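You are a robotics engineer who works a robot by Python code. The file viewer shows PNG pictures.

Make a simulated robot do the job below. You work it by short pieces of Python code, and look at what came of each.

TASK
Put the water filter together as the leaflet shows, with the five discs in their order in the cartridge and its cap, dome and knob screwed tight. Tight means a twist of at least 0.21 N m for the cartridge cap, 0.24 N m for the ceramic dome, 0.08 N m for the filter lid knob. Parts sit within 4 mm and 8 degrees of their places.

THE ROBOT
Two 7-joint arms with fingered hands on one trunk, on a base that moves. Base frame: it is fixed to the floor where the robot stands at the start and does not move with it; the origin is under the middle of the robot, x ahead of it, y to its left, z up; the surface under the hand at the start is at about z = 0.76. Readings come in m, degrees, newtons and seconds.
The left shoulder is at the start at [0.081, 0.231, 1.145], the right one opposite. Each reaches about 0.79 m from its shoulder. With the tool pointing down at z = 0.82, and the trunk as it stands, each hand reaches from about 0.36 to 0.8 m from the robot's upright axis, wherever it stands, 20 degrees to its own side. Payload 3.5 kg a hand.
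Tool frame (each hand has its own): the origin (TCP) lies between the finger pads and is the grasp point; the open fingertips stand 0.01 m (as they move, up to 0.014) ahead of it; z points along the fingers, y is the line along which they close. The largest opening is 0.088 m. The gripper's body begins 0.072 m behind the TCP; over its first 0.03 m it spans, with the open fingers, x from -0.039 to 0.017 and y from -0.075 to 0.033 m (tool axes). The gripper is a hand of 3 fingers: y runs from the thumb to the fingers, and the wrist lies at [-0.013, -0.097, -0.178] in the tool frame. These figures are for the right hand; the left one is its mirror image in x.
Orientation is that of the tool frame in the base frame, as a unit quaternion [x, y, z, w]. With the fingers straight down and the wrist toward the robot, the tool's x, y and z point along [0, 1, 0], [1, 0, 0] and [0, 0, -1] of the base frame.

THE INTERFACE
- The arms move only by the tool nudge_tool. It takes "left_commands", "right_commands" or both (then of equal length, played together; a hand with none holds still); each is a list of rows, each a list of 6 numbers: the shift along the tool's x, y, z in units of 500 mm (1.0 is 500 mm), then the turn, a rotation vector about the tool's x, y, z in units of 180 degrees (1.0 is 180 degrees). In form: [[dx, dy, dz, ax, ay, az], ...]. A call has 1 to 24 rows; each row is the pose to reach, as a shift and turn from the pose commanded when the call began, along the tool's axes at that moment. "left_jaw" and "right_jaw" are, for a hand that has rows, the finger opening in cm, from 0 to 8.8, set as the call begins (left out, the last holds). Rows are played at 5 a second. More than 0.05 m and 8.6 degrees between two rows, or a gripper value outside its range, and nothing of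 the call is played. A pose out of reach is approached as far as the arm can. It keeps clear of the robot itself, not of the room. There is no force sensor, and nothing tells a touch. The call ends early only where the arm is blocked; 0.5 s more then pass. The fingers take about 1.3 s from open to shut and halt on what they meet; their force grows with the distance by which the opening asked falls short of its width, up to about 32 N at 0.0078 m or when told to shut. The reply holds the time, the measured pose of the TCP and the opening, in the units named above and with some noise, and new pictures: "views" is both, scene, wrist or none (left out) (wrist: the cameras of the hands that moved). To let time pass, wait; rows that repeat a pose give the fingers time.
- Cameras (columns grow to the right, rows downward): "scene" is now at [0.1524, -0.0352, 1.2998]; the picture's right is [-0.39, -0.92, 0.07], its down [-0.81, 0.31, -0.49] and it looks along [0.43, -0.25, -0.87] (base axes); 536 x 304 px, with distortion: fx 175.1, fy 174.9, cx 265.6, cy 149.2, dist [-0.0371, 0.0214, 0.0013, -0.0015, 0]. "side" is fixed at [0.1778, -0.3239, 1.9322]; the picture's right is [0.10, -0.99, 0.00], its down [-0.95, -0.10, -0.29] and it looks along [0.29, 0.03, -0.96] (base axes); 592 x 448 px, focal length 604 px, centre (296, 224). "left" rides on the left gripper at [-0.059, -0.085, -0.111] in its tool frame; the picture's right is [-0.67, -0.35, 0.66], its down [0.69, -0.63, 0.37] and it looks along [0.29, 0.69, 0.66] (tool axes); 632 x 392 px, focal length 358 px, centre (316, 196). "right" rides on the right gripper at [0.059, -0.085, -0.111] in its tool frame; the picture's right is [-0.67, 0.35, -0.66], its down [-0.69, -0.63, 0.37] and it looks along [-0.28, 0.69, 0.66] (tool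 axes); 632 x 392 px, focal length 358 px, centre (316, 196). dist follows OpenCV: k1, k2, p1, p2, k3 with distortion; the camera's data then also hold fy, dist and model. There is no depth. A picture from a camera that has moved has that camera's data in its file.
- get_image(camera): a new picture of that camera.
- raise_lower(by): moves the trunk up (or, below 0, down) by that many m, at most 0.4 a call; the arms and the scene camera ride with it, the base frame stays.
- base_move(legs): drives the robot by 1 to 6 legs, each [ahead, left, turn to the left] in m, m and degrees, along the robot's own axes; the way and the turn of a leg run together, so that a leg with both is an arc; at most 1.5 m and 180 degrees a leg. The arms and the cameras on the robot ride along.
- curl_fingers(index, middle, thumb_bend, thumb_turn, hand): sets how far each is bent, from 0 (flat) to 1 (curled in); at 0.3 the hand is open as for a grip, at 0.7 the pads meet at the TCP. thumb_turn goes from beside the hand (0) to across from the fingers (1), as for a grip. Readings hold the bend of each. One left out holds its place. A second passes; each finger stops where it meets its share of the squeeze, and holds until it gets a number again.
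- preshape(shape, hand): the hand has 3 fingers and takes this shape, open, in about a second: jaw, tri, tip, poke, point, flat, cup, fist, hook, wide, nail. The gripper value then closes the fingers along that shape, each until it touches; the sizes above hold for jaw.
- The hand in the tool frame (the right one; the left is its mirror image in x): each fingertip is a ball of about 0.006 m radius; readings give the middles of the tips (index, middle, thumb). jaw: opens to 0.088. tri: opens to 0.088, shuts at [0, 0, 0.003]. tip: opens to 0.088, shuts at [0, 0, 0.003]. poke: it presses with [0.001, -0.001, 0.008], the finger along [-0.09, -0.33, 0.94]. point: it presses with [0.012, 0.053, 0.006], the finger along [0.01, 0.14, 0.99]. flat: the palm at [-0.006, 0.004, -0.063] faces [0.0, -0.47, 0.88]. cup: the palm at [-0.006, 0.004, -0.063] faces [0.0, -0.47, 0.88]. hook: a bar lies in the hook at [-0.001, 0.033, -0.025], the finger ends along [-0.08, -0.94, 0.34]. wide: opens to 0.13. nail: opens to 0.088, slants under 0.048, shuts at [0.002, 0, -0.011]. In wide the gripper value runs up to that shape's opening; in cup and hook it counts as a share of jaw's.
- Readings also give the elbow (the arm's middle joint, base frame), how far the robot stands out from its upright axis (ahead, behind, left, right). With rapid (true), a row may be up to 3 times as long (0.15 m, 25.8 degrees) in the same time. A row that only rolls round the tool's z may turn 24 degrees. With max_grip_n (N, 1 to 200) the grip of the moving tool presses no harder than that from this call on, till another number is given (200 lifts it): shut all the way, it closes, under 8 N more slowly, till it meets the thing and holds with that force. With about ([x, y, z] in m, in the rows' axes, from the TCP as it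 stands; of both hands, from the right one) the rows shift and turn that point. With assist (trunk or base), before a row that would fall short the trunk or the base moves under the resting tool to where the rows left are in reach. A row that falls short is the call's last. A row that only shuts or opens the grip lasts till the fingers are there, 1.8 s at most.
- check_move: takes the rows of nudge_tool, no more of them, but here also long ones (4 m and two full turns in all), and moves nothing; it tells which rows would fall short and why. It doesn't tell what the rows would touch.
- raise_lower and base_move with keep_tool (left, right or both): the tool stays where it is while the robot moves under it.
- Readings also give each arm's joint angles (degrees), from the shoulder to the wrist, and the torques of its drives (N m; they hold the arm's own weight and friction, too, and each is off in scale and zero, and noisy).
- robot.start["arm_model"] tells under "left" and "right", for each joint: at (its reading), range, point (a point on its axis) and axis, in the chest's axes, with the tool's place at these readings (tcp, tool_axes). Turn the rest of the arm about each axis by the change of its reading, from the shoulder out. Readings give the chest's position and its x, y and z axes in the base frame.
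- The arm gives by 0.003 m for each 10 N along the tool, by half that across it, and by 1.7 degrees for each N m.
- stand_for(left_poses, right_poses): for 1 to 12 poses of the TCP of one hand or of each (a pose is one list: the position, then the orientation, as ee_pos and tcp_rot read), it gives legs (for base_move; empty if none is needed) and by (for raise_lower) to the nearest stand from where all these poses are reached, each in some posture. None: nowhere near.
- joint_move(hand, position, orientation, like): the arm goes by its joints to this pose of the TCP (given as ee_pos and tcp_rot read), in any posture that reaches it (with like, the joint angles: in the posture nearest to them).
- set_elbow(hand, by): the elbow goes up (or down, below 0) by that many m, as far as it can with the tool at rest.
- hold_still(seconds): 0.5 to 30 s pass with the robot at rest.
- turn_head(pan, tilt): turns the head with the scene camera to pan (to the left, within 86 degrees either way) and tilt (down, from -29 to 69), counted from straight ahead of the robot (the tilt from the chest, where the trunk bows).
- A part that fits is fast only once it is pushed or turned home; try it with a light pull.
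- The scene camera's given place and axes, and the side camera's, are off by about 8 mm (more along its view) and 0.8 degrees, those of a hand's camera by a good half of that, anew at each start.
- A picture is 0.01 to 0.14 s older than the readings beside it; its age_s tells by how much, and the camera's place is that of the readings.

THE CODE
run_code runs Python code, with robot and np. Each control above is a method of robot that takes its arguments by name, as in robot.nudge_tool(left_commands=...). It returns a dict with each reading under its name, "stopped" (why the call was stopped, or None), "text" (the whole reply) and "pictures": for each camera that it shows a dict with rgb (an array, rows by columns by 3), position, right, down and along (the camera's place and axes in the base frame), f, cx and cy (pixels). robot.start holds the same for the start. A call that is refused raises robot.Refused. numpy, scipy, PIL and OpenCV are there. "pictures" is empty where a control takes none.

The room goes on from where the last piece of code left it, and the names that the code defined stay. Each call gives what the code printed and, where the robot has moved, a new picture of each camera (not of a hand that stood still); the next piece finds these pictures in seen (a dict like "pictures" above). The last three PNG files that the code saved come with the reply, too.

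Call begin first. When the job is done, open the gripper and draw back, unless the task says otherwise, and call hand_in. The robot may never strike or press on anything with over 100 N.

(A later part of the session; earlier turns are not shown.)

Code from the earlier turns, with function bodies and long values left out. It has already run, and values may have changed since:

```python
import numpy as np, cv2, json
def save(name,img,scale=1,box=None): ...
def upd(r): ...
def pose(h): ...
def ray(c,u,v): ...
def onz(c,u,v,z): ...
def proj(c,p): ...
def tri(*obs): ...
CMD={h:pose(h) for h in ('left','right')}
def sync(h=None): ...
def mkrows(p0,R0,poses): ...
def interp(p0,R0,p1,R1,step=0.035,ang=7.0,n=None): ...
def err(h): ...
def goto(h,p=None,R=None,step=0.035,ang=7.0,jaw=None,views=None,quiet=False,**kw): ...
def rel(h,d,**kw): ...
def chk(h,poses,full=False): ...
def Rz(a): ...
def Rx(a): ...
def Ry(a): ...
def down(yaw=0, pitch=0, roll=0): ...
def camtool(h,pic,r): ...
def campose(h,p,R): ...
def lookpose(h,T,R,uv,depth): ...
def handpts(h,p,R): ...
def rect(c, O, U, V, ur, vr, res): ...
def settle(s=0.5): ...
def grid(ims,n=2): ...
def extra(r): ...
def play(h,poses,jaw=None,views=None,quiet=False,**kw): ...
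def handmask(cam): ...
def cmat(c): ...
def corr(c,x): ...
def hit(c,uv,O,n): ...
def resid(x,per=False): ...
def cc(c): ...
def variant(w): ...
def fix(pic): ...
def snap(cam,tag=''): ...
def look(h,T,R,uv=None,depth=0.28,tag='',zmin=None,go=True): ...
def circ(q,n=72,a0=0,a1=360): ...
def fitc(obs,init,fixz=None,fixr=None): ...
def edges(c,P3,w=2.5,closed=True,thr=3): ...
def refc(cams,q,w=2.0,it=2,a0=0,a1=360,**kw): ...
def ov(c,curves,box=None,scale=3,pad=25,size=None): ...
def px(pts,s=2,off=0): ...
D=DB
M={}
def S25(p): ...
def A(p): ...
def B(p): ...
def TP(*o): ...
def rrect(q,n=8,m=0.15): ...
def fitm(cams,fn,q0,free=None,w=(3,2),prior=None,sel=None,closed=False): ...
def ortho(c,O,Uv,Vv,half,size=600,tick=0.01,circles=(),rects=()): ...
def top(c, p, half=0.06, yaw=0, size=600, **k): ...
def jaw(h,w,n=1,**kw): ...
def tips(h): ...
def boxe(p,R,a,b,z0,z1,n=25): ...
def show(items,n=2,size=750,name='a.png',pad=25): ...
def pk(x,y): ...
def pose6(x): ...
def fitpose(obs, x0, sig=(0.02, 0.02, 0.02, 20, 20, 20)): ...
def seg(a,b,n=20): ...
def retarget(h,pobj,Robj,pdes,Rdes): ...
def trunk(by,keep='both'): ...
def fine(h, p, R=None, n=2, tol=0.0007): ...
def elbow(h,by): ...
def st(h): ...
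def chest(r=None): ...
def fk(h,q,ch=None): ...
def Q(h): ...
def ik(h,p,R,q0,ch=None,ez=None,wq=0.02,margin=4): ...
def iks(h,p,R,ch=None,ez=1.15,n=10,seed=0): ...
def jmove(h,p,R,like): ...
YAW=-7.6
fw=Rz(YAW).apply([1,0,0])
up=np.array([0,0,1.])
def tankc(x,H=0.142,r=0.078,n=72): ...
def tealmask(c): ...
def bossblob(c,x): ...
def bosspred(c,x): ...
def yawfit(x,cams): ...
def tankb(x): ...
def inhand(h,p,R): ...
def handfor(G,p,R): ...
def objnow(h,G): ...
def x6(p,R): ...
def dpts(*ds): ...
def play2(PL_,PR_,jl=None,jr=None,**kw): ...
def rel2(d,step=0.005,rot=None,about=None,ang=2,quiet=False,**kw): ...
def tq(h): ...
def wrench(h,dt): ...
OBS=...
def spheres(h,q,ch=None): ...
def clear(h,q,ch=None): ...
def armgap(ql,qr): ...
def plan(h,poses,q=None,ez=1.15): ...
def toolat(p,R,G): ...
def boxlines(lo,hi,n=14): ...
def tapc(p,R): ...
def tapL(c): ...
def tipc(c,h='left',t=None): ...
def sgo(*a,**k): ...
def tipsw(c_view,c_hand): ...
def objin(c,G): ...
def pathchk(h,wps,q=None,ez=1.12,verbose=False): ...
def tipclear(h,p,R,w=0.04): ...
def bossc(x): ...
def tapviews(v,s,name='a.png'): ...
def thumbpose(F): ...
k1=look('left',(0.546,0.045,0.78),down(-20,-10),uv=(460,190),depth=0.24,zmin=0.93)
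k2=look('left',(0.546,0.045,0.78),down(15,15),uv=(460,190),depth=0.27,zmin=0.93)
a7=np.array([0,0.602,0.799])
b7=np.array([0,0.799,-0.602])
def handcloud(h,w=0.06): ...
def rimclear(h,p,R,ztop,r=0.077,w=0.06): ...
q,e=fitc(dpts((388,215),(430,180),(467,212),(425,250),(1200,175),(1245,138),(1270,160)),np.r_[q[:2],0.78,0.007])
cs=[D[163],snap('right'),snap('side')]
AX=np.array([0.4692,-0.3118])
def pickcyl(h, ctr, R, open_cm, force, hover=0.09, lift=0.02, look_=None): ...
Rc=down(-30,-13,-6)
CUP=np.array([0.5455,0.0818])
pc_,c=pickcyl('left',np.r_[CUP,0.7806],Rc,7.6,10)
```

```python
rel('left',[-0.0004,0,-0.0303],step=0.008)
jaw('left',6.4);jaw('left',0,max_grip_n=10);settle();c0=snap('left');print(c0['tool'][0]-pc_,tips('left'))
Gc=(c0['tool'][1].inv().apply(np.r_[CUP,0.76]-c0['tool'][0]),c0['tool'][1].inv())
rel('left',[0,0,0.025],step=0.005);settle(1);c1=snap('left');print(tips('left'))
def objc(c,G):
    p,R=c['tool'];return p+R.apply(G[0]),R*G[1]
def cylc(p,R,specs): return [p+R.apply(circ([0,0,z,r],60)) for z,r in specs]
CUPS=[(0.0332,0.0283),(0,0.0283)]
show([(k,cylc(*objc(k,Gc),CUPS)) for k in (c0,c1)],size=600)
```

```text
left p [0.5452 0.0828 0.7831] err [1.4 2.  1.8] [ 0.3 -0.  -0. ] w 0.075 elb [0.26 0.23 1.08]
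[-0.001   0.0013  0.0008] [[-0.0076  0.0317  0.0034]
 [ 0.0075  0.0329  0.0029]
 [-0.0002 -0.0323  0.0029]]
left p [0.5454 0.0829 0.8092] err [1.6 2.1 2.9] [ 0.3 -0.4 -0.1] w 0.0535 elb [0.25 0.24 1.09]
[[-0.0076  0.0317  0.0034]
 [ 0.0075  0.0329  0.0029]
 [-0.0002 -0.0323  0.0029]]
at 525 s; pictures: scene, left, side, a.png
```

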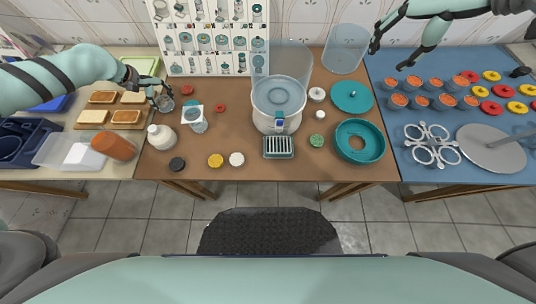

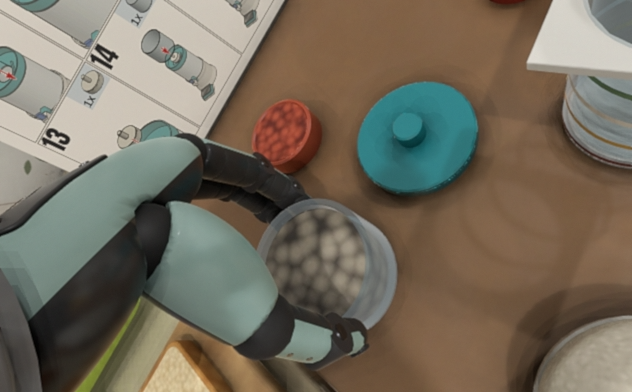

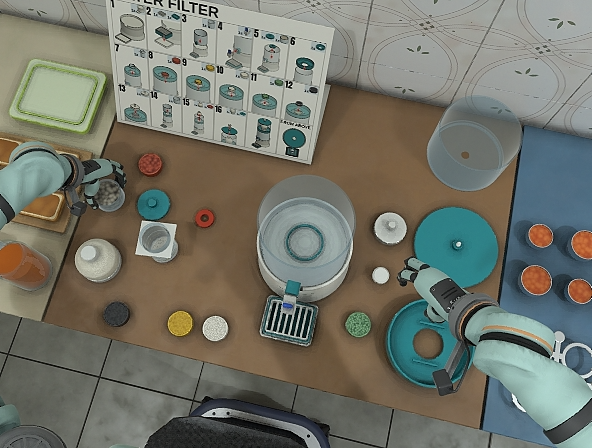

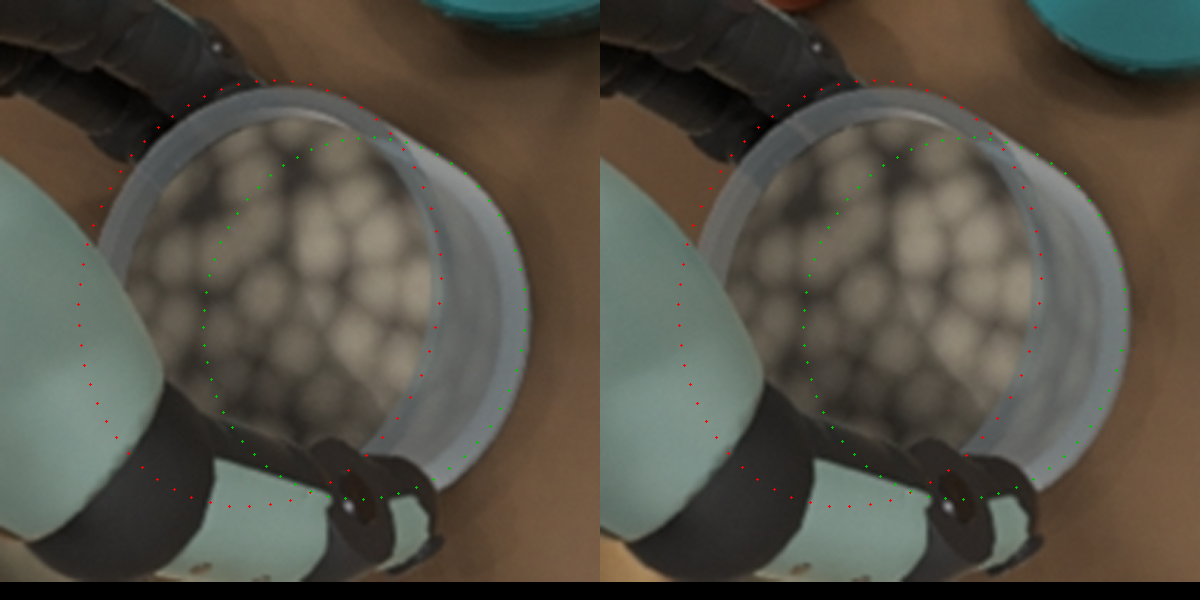

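```python
Gc=(Gc[0]+np.array([0,-0.001,0]),Gc[1])
Rv=down(60,25);pv=lookpose('right',np.r_[AX,0.95],Rv,(165,170),0.34);print(pv,tipclear('right',pv,Rv));pathchk('right',[(pv,Rv)])
sgo('right',pv,Rv)
sgo('left',[0.54,0.07,1.06],step=0.025)
P1,R1=handfor(Gc,np.r_[AX,1.03],Rz(-20))
sgo('left',P1,R1,step=0.025,ez=1.12)
c=fine('left',P1)
rel('left',[0,0,-0.11],step=0.015)
P2=P1-[0,0,0.11];c=fine('left',P2);cr=snap('right');print(Q('left'),rimclear('left',P2-[0,0,0.054],R1,1.002))
cur=cylc(*objc(c,Gc),CUPS)+[circ(np.r_[AX,0.870,0.032]),circ(np.r_[AX,1.002,0.078])]
show([(c,cur[:3]),(cr,cur)],size=750)
```

```text
[ 0.4398 -0.5124  1.0802] (0.116, 'filter')
right max err 0.0 j4 100 123 min clear (0.167, 'filter', 16) end [ 57.  81. -27. 100. 148. -66. -25.]
right p [ 0.438  -0.5161  1.081 ] err [-1.8 -3.7  0.8] [-0.3  0.3  0.1] w 0.0421 elb [ 0.09 -0.75  1.19]
left p [0.5397 0.0716 1.063 ] err [-0.3  1.6  3. ] [ 0.2 -0.2 -0.1] w 0.0536 elb [0.25 0.24 1.19]
left p [ 0.4704 -0.3105  1.0535] err [ 0.4  0.8 -0.4] [ 0.3 -0.5  0. ] w 0.052 elb [0.36 0.02 1.2 ]
fine left [ 0.47   -0.3114  1.0532] [ 0.1 -0.1 -0.8]
left p [ 0.4696 -0.312   0.9456] err [-0.4 -0.7  1.7] [ 0.3 -0.5  0. ] w 0.052 elb [0.36 0.03 1.14]
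fine left [ 0.4696 -0.3115  0.9453] [-0.3 -0.2  1.4]
[ 97.1  36.9 -73.3  88.4 105.9 -78.3  54.9] 0.011098796839112711
at 540 s; pictures: scene, right, left, side, a.png
```

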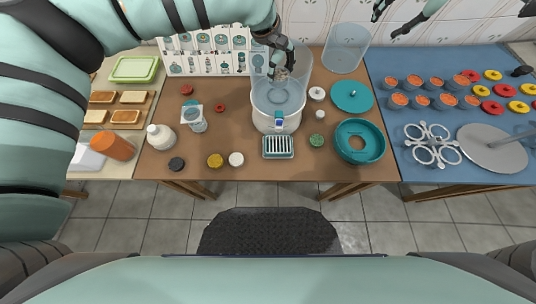

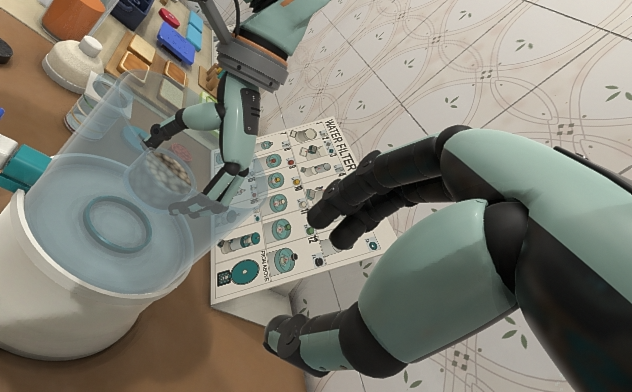

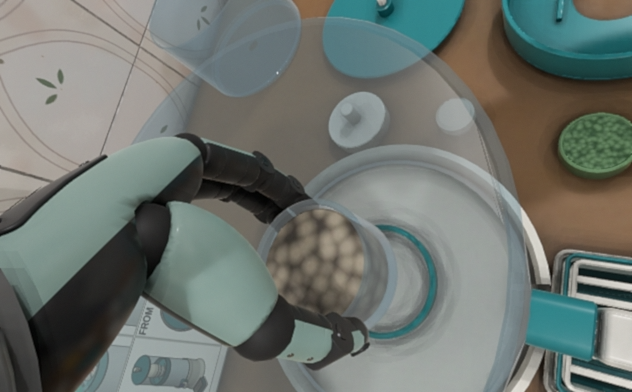

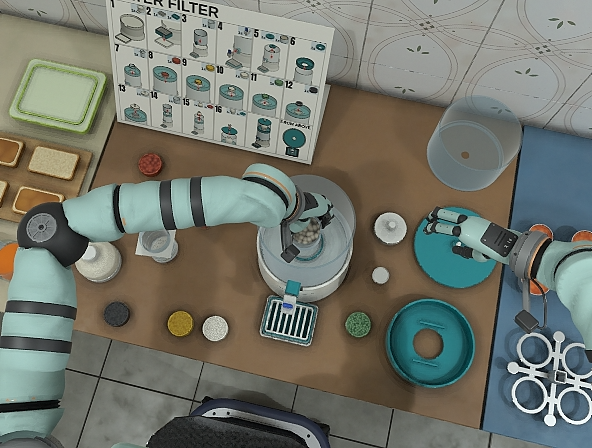

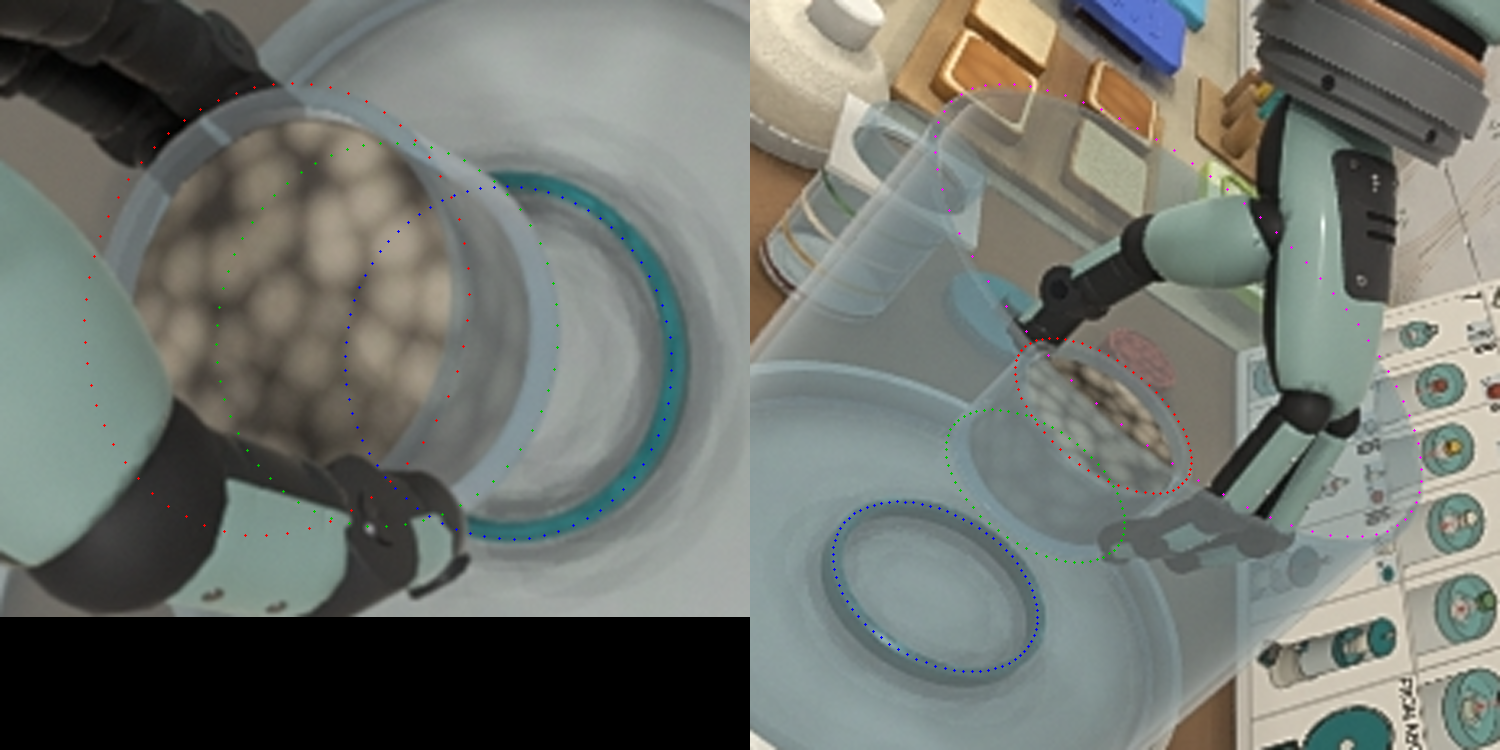

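```python
rel('left',[0,0,-0.025],step=0.008)
P2=P1-[0,0,0.152];rel('left',[0,0,-0.018],step=0.006);c=fine('left',P2);cr=snap('right')
hc=handcloud('left');p,R=c['tool'];HP=p+R.apply(hc[:,:3])
cur=cylc(*objc(c,Gc),CUPS)+[circ(np.r_[AX,0.870,0.032]),circ(np.r_[AX,1.002,0.078]),HP]
show([(c,cur[:3]),(cr,cur,(0,0,330,330))],size=750)
```

```text
left p [ 0.4697 -0.3102  0.9181] err [-0.3  1.1 -0.8] [ 0.3 -0.5  0. ] w 0.0517 elb [0.37 0.03 1.13]
left p [ 0.4686 -0.3117  0.9004] err [-1.4 -0.4 -0.5] [ 0.3 -0.5  0. ] w 0.0514 elb [0.37 0.03 1.11]
fine left [ 0.4696 -0.3104  0.9022] [-0.4  0.9  0.3]
at 544 s; pictures: scene, left, side, a.png
```

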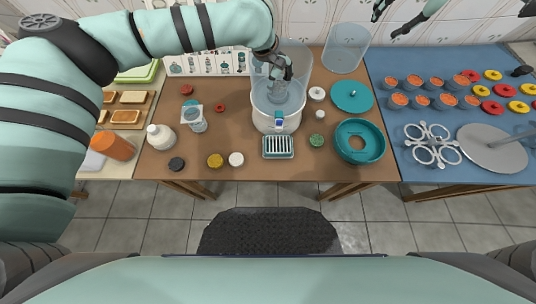

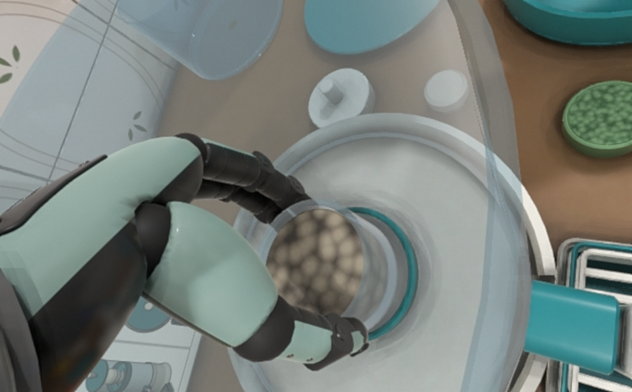

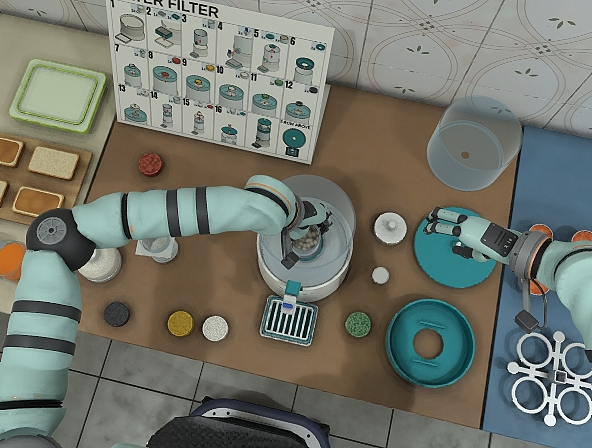

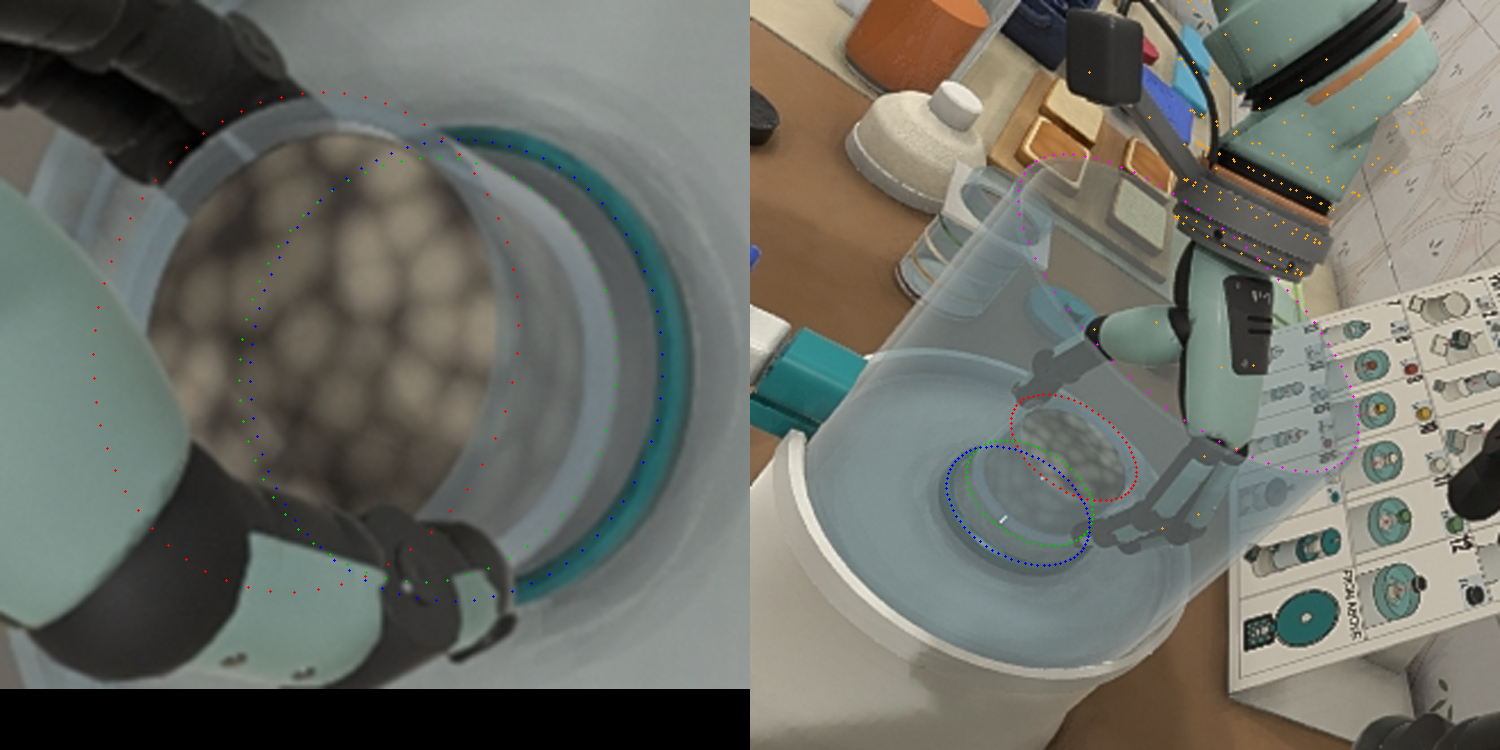

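```python
def descend(h,dz,step=0.002,fmax=5,T=None,pr=True):
    T=tq(h) if T is None else T;n=int(round(dz/step))
    for i in range(n):
        rel(h,[0,0,-step],quiet=True);w=wrench(h,tq(h)-T)[:3]
        if pr:print(round(CMD[h][0][2],4),err(h)[0].round(1),w.round(1))
        if w[2]>fmax: return True
    return False
rel('left',[-0.0005,-0.0013,-0.002],quiet=True)
descend('left',0.012,fmax=4.5)
settle();c=snap('left');cr=snap('right');print(objc(c,Gc)[0],tips('left'))
cur=cylc(*objc(c,Gc),CUPS)+[circ(np.r_[AX,0.870,0.032])]
show([(c,cur),(cr,cur)],size=650)
```

```text
0.898 [-0.7  1.5  0.8] [-0.  -1.1 -0.1]
0.896 [0.4 0.8 0.1] [-1.1 -0.2  0.1]
0.894 [0.4 1.9 0.1] [-0.2 -1.   0.9]
0.892 [-0.   1.3  0.3] [-2.5 -0.4  1.6]
0.89 [-0.3  1.3  2.9] [-2.5 -1.1  1.4]
0.888 [-0.3 -0.2  2.1] [-2.1 -2.1  2.9]
[ 0.4697 -0.3126  0.8664] [[-0.007   0.0323  0.0032]
 [ 0.007   0.0322  0.0025]
 [-0.0012 -0.0332  0.0033]]
at 549 s; pictures: scene, left, side, a.png
```

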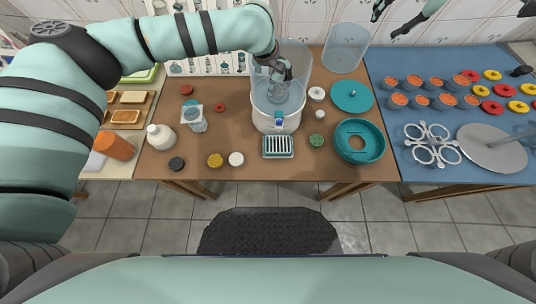

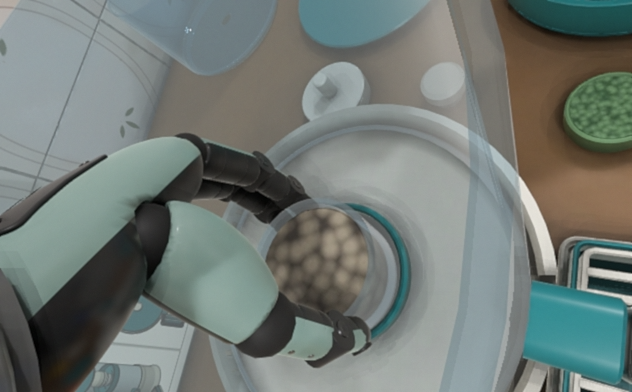

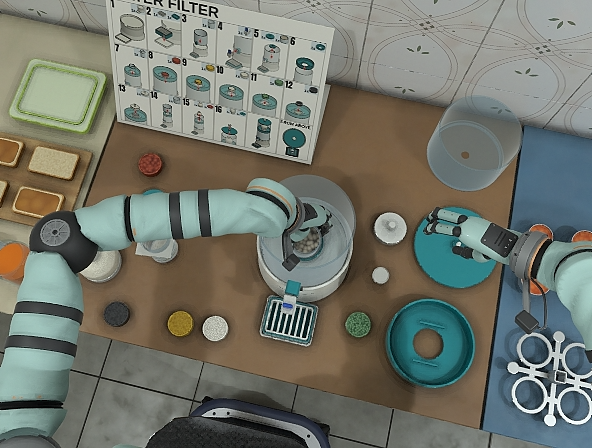

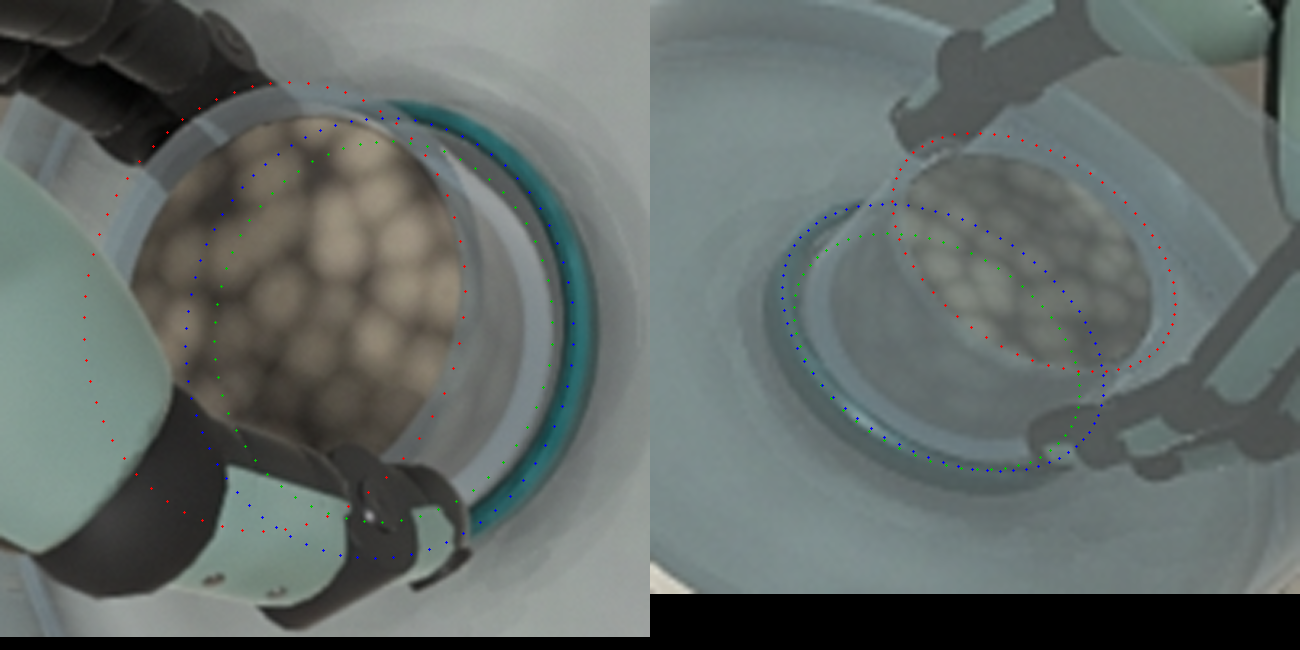

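```python
jaw('left',7.2,n=3);settle()
rel('left',[0,0,0.04],step=0.008)
settle();c=snap('left');cr=snap('right');s=snap('side')
cur=[circ(np.r_[AX,0.8632+0.0332,0.0283]),circ(np.r_[AX,0.8632,0.0283]),circ(np.r_[AX,0.870,0.032])]
show([(c,cur),(cr,cur)],size=650)
print(refc([c,cr],np.r_[AX,0.8964,0.0283],w=3))
```

```text
left p [ 0.4698 -0.311   0.9287] err [-0.4  1.5  0.7] [ 0.3 -0.6  0. ] w 0.0732 elb [0.37 0.03 1.13]
(array([ 0.467 , -0.312 ,  0.899 ,  0.0277]), 1.17, [27, 28])
at 553 s; pictures: scene, left, side, a.png
```

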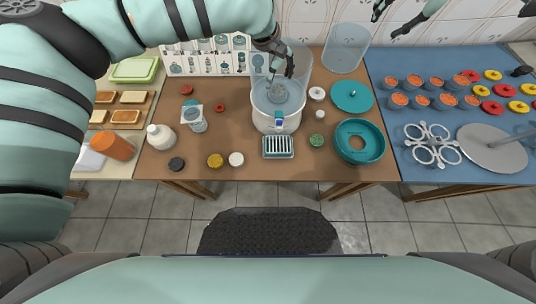

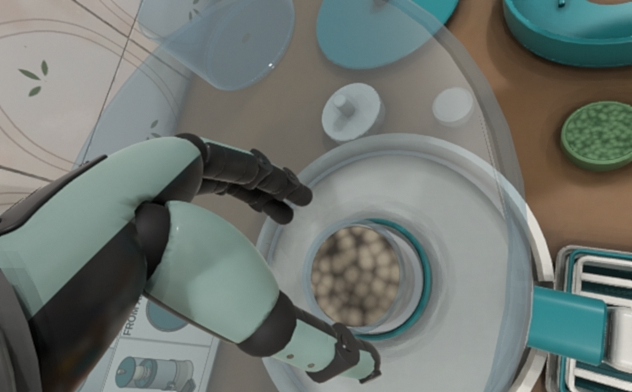

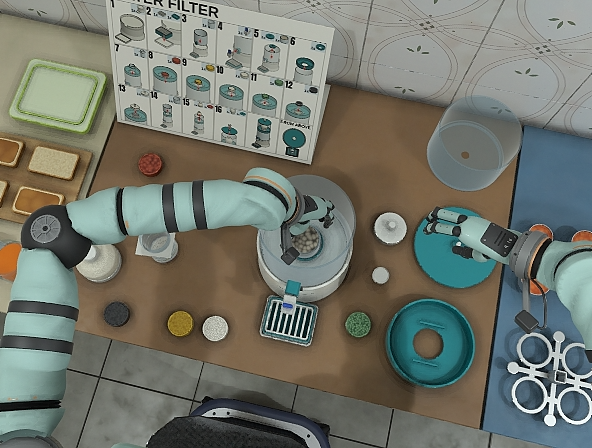

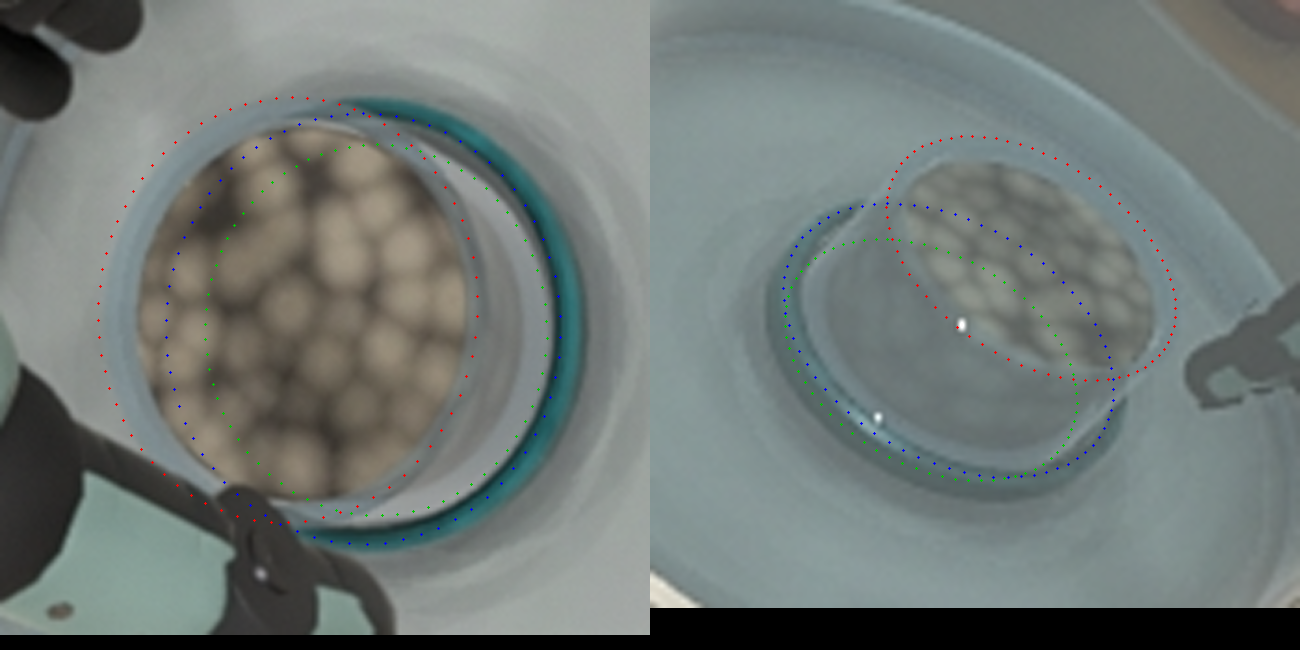

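```python
CUP2=np.array([0.4681,-0.3121])
for pi in (0,-4,-8): print(pi,[round(rimclear('left',np.r_[AX,0.908],down(0,pi,ro),1.002,w=0.03)*1000) for ro in (0,-3,-6)])
sgo('left',np.r_[AX,1.05],step=0.02,jaw=5,cmin=-1)
Rc=down(-30,-5,-2)
SL=np.array([0.545,0.0003])
sgo('left',np.r_[SL,1.03],Rc)
pc_,c=pickcyl('left',np.r_[SL,0.7768],Rc,3.2,10,hover=0.1)
show([(c,[circ(M['slid']),circ(M['slid_knob'],30)]+tipc(c))],n=1,size=700)
print(refc([c],M['slid'],fixz=0.7687,fixr=0.0325))
```

```text
0 [5, 3, 1]
-4 [13, 10, 7]
-8 [20, 17, 14]
left p [ 0.4684 -0.3118  1.0514] err [-0.8  0.   1.4] [ 0.3 -0.6  0. ] w 0.0498 elb [0.36 0.02 1.2 ]
left p [0.5439 0.0011 1.0311] err [-1.1  0.8  1.1] [ 0.3 -0.3 -0.2] w 0.0498 elb [0.26 0.23 1.18]
left p [0.5451 0.0013 0.8826] err [-0.2  1.   3. ] [ 0.3 -0.3 -0.2] w 0.0322 elb [0.26 0.23 1.12]
left p [0.5461 0.0013 0.81  ] err [0.8 1.  0.4] [ 0.3 -0.3 -0.2] w 0.0322 elb [0.26 0.23 1.09]
fine left [0.5457 0.0002 0.8105] [ 0.4 -0.1  1. ]
(array([ 0.5452, -0.0001,  0.7687,  0.0325]), 0.37, [24])
at 567 s; pictures: scene, left, side, a.png
```

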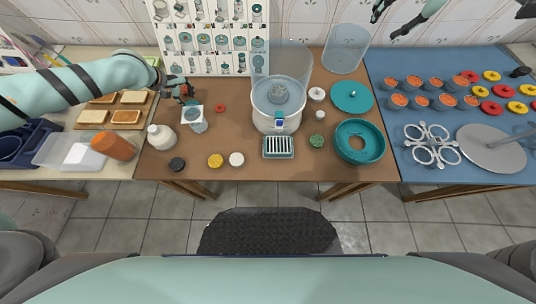

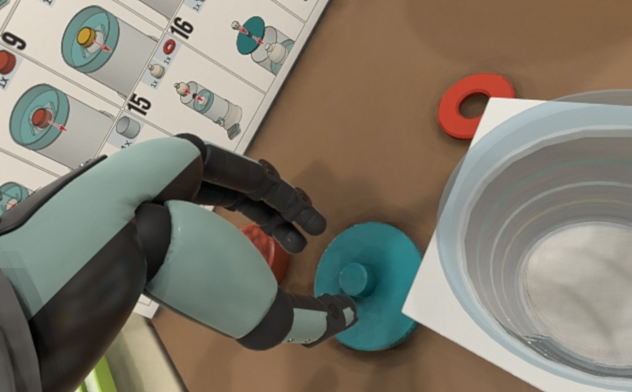

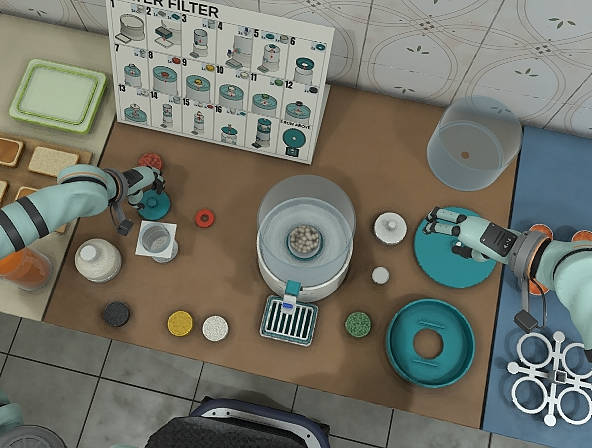

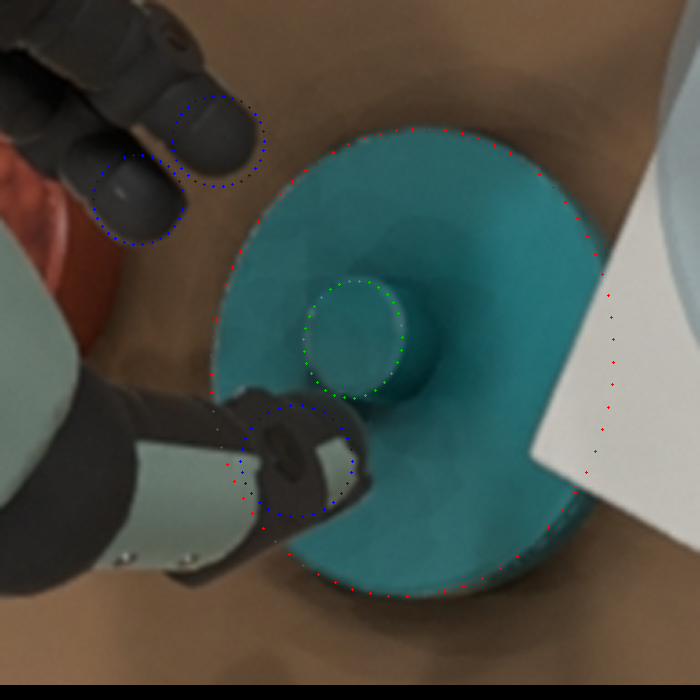

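```python
rel('left',[0,0,-0.0305],step=0.008)
settle();print(snap('left')['tool'][0]-pc_)
jaw('left',2.0);jaw('left',0,max_grip_n=8);settle();c0=snap('left');print(c0['tool'][0]-pc_,tips('left'))
LIDS=[(0,0.0325),(0.0118,0.0078)]
Gs=(c0['tool'][1].inv().apply(np.r_[SL,0.7687]-c0['tool'][0]),c0['tool'][1].inv())
rel('left',[0,0,0.025],step=0.005);settle(1);c1=snap('left');print(tips('left'))
show([(k,cylc(*objc(k,Gs),LIDS)) for k in (c0,c1)],size=600)
```

```text
left p [0.5459 0.001  0.7812] err [1.2 1.7 2.9] [ 0.3 -0.5 -0.1] w 0.0322 elb [0.27 0.22 1.07]
[0.0001 0.0008 0.0016]
[-0.0004  0.0006  0.0007] [[-0.0068  0.0125  0.0035]
 [ 0.0064  0.0124  0.0017]
 [-0.0006 -0.0111  0.0013]]
left p [0.5456 0.0016 0.8051] err [0.9 2.3 1.8] [ 0.3 -0.3 -0.2] w 0.0159 elb [0.26 0.23 1.08]
[[-0.0068  0.0125  0.0035]
 [ 0.0069  0.0118  0.0029]
 [-0.0008 -0.0106  0.0023]]
at 573 s; pictures: scene, left, side, a.png
```

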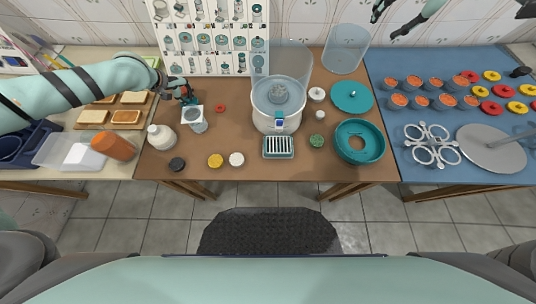

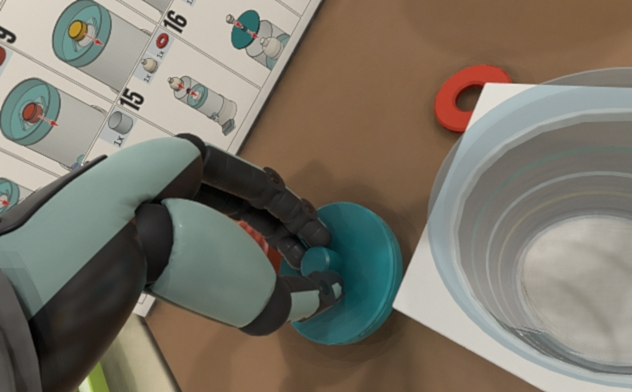

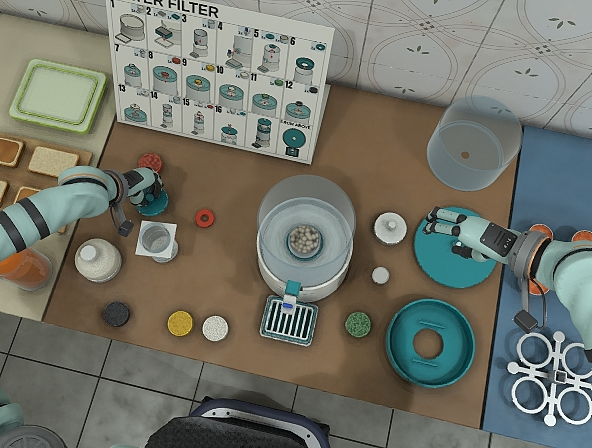

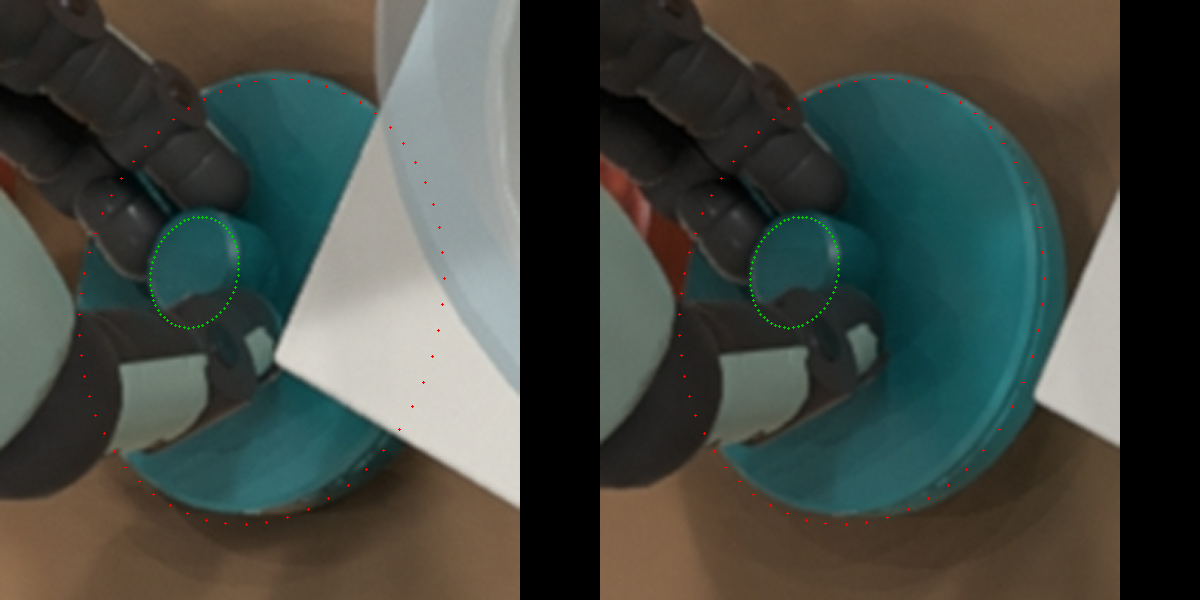

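```python
sgo('left',[0.545,0.0,1.05],step=0.025,cmin=0)
P1,R1=handfor(Gs,np.r_[CUP2,1.04],Rz(-20))
sgo('left',P1,R1,step=0.025,ez=1.12)
c=fine('left',P1)
P2=P1-[0,0,1.04-0.922]
rel('left',P2-P1,step=0.015);c=fine('left',P2);cr=snap('right');print(tips('left'))
LIDS=[(0,0.0325),(-0.009,0.0325),(0.0118,0.0078)]
cur=cylc(*objc(c,Gs),LIDS)+[circ(np.r_[CUP2,0.8975,0.0283]),circ(np.r_[CUP2,0.870,0.032])]
show([(c,cur),(cr,cur)],size=750)
```

```text
left p [ 0.5455 -0.001   1.0506] err [ 0.5 -1.   0.6] [ 0.4 -0.3 -0.2] w 0.0146 elb [0.26 0.23 1.19]
left p [ 0.4671 -0.3108  1.0515] err [-1.1  0.7 -0.1] [ 0.1 -0.4 -0.1] w 0.0097 elb [0.36 0.04 1.2 ]
fine left [ 0.4681 -0.3112  1.0512] [-0.1  0.3 -0.4]
left p [ 0.4694 -0.3131  0.9332] err [-0.1 -0.7 -0.3] [ 0.1 -0.4 -0.1] w 0.0096 elb [0.36 0.04 1.13]
fine left [ 0.4688 -0.3117  0.9335] [ 0.6 -0.2 -0.1]
[[-0.0072  0.0112  0.0037]
 [ 0.0078  0.012   0.0033]
 [-0.0007 -0.0105  0.0017]]
at 588 s; pictures: scene, left, side, a.png
```

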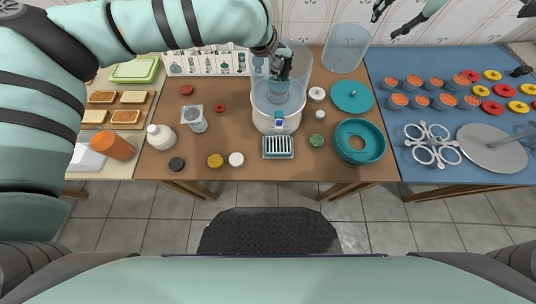

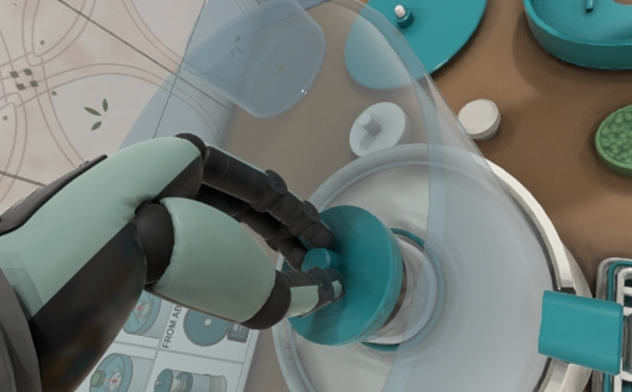

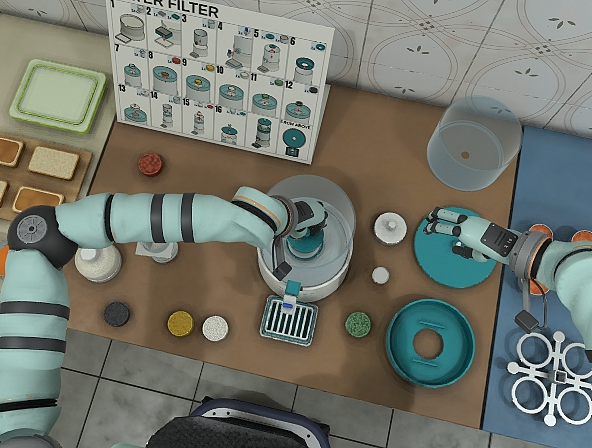

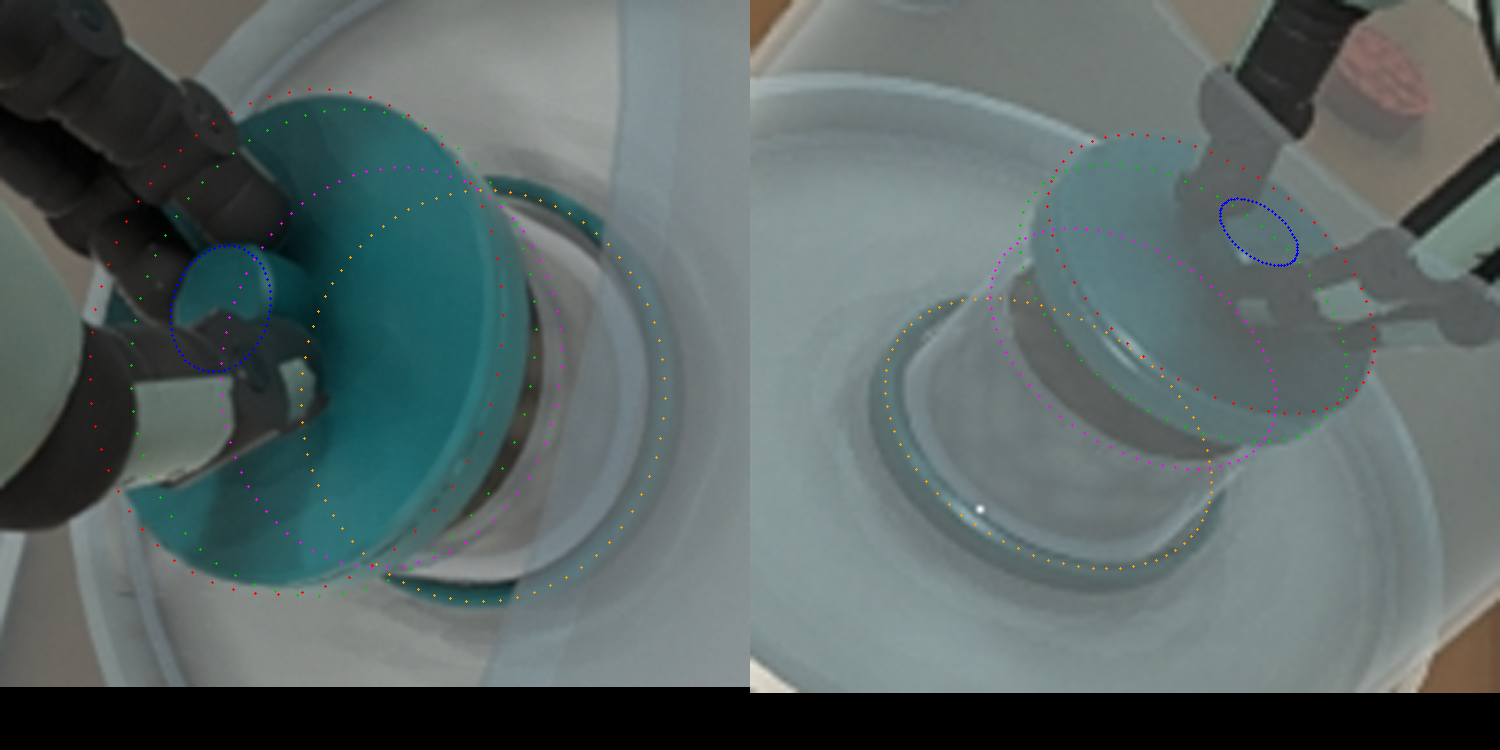

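```python
rel('left',[-0.0005,0,-0.010],step=0.003)
descend('left',0.02,fmax=7)
settle();c=snap('left');cr=snap('right');print(objc(c,Gs)[0],tips('left'))
LIDS=[(0,0.0315),(-0.009,0.0315),(0.0118,0.0078)]
cur=cylc(np.r_[CUP2,0.9005],Rz(0),LIDS)+[circ(np.r_[CUP2,0.870,0.032])]
show([(c,cur),(cr,cur)],size=650)
```

```text
left p [ 0.4684 -0.3116  0.9243] err [0.3 0.4 0.2] [ 0.1 -0.4 -0.1] w 0.0097 elb [0.37 0.04 1.12]
0.9221 [ 0.4  0.8 -0.1] [-0.7  0.4  0.3]
0.9201 [0.  1.2 0.3] [-0.6 -0.1 -1.4]
0.9181 [0.  0.9 0.2] [-0.8  0.5  0.4]
0.9161 [0.7 0.2 1. ] [ 0.4 -0.8 -0. ]
0.9141 [-0.1 -0.2  0.3] [-1.3  1.2  0.3]
0.9121 [1.  1.  0.5] [-1.   0.9  0.3]
0.9101 [1.1 0.7 0.7] [ 1.1 -0.9  1.5]
0.9081 [0.4 0.2 2.2] [-0.   0.9  4.1]
0.9061 [0.3 0.6 3.9] [ 1.4 -3.   3.8]
0.9041 [0.1 1.6 5.1] [-0.1 -0.2  9.7]
[ 0.468  -0.3112  0.8977] [[-0.0067  0.0099  0.0025]
 [ 0.0085  0.011   0.0016]
 [-0.0006 -0.0109  0.0021]]
at 594 s; pictures: scene, left, side, a.png
```

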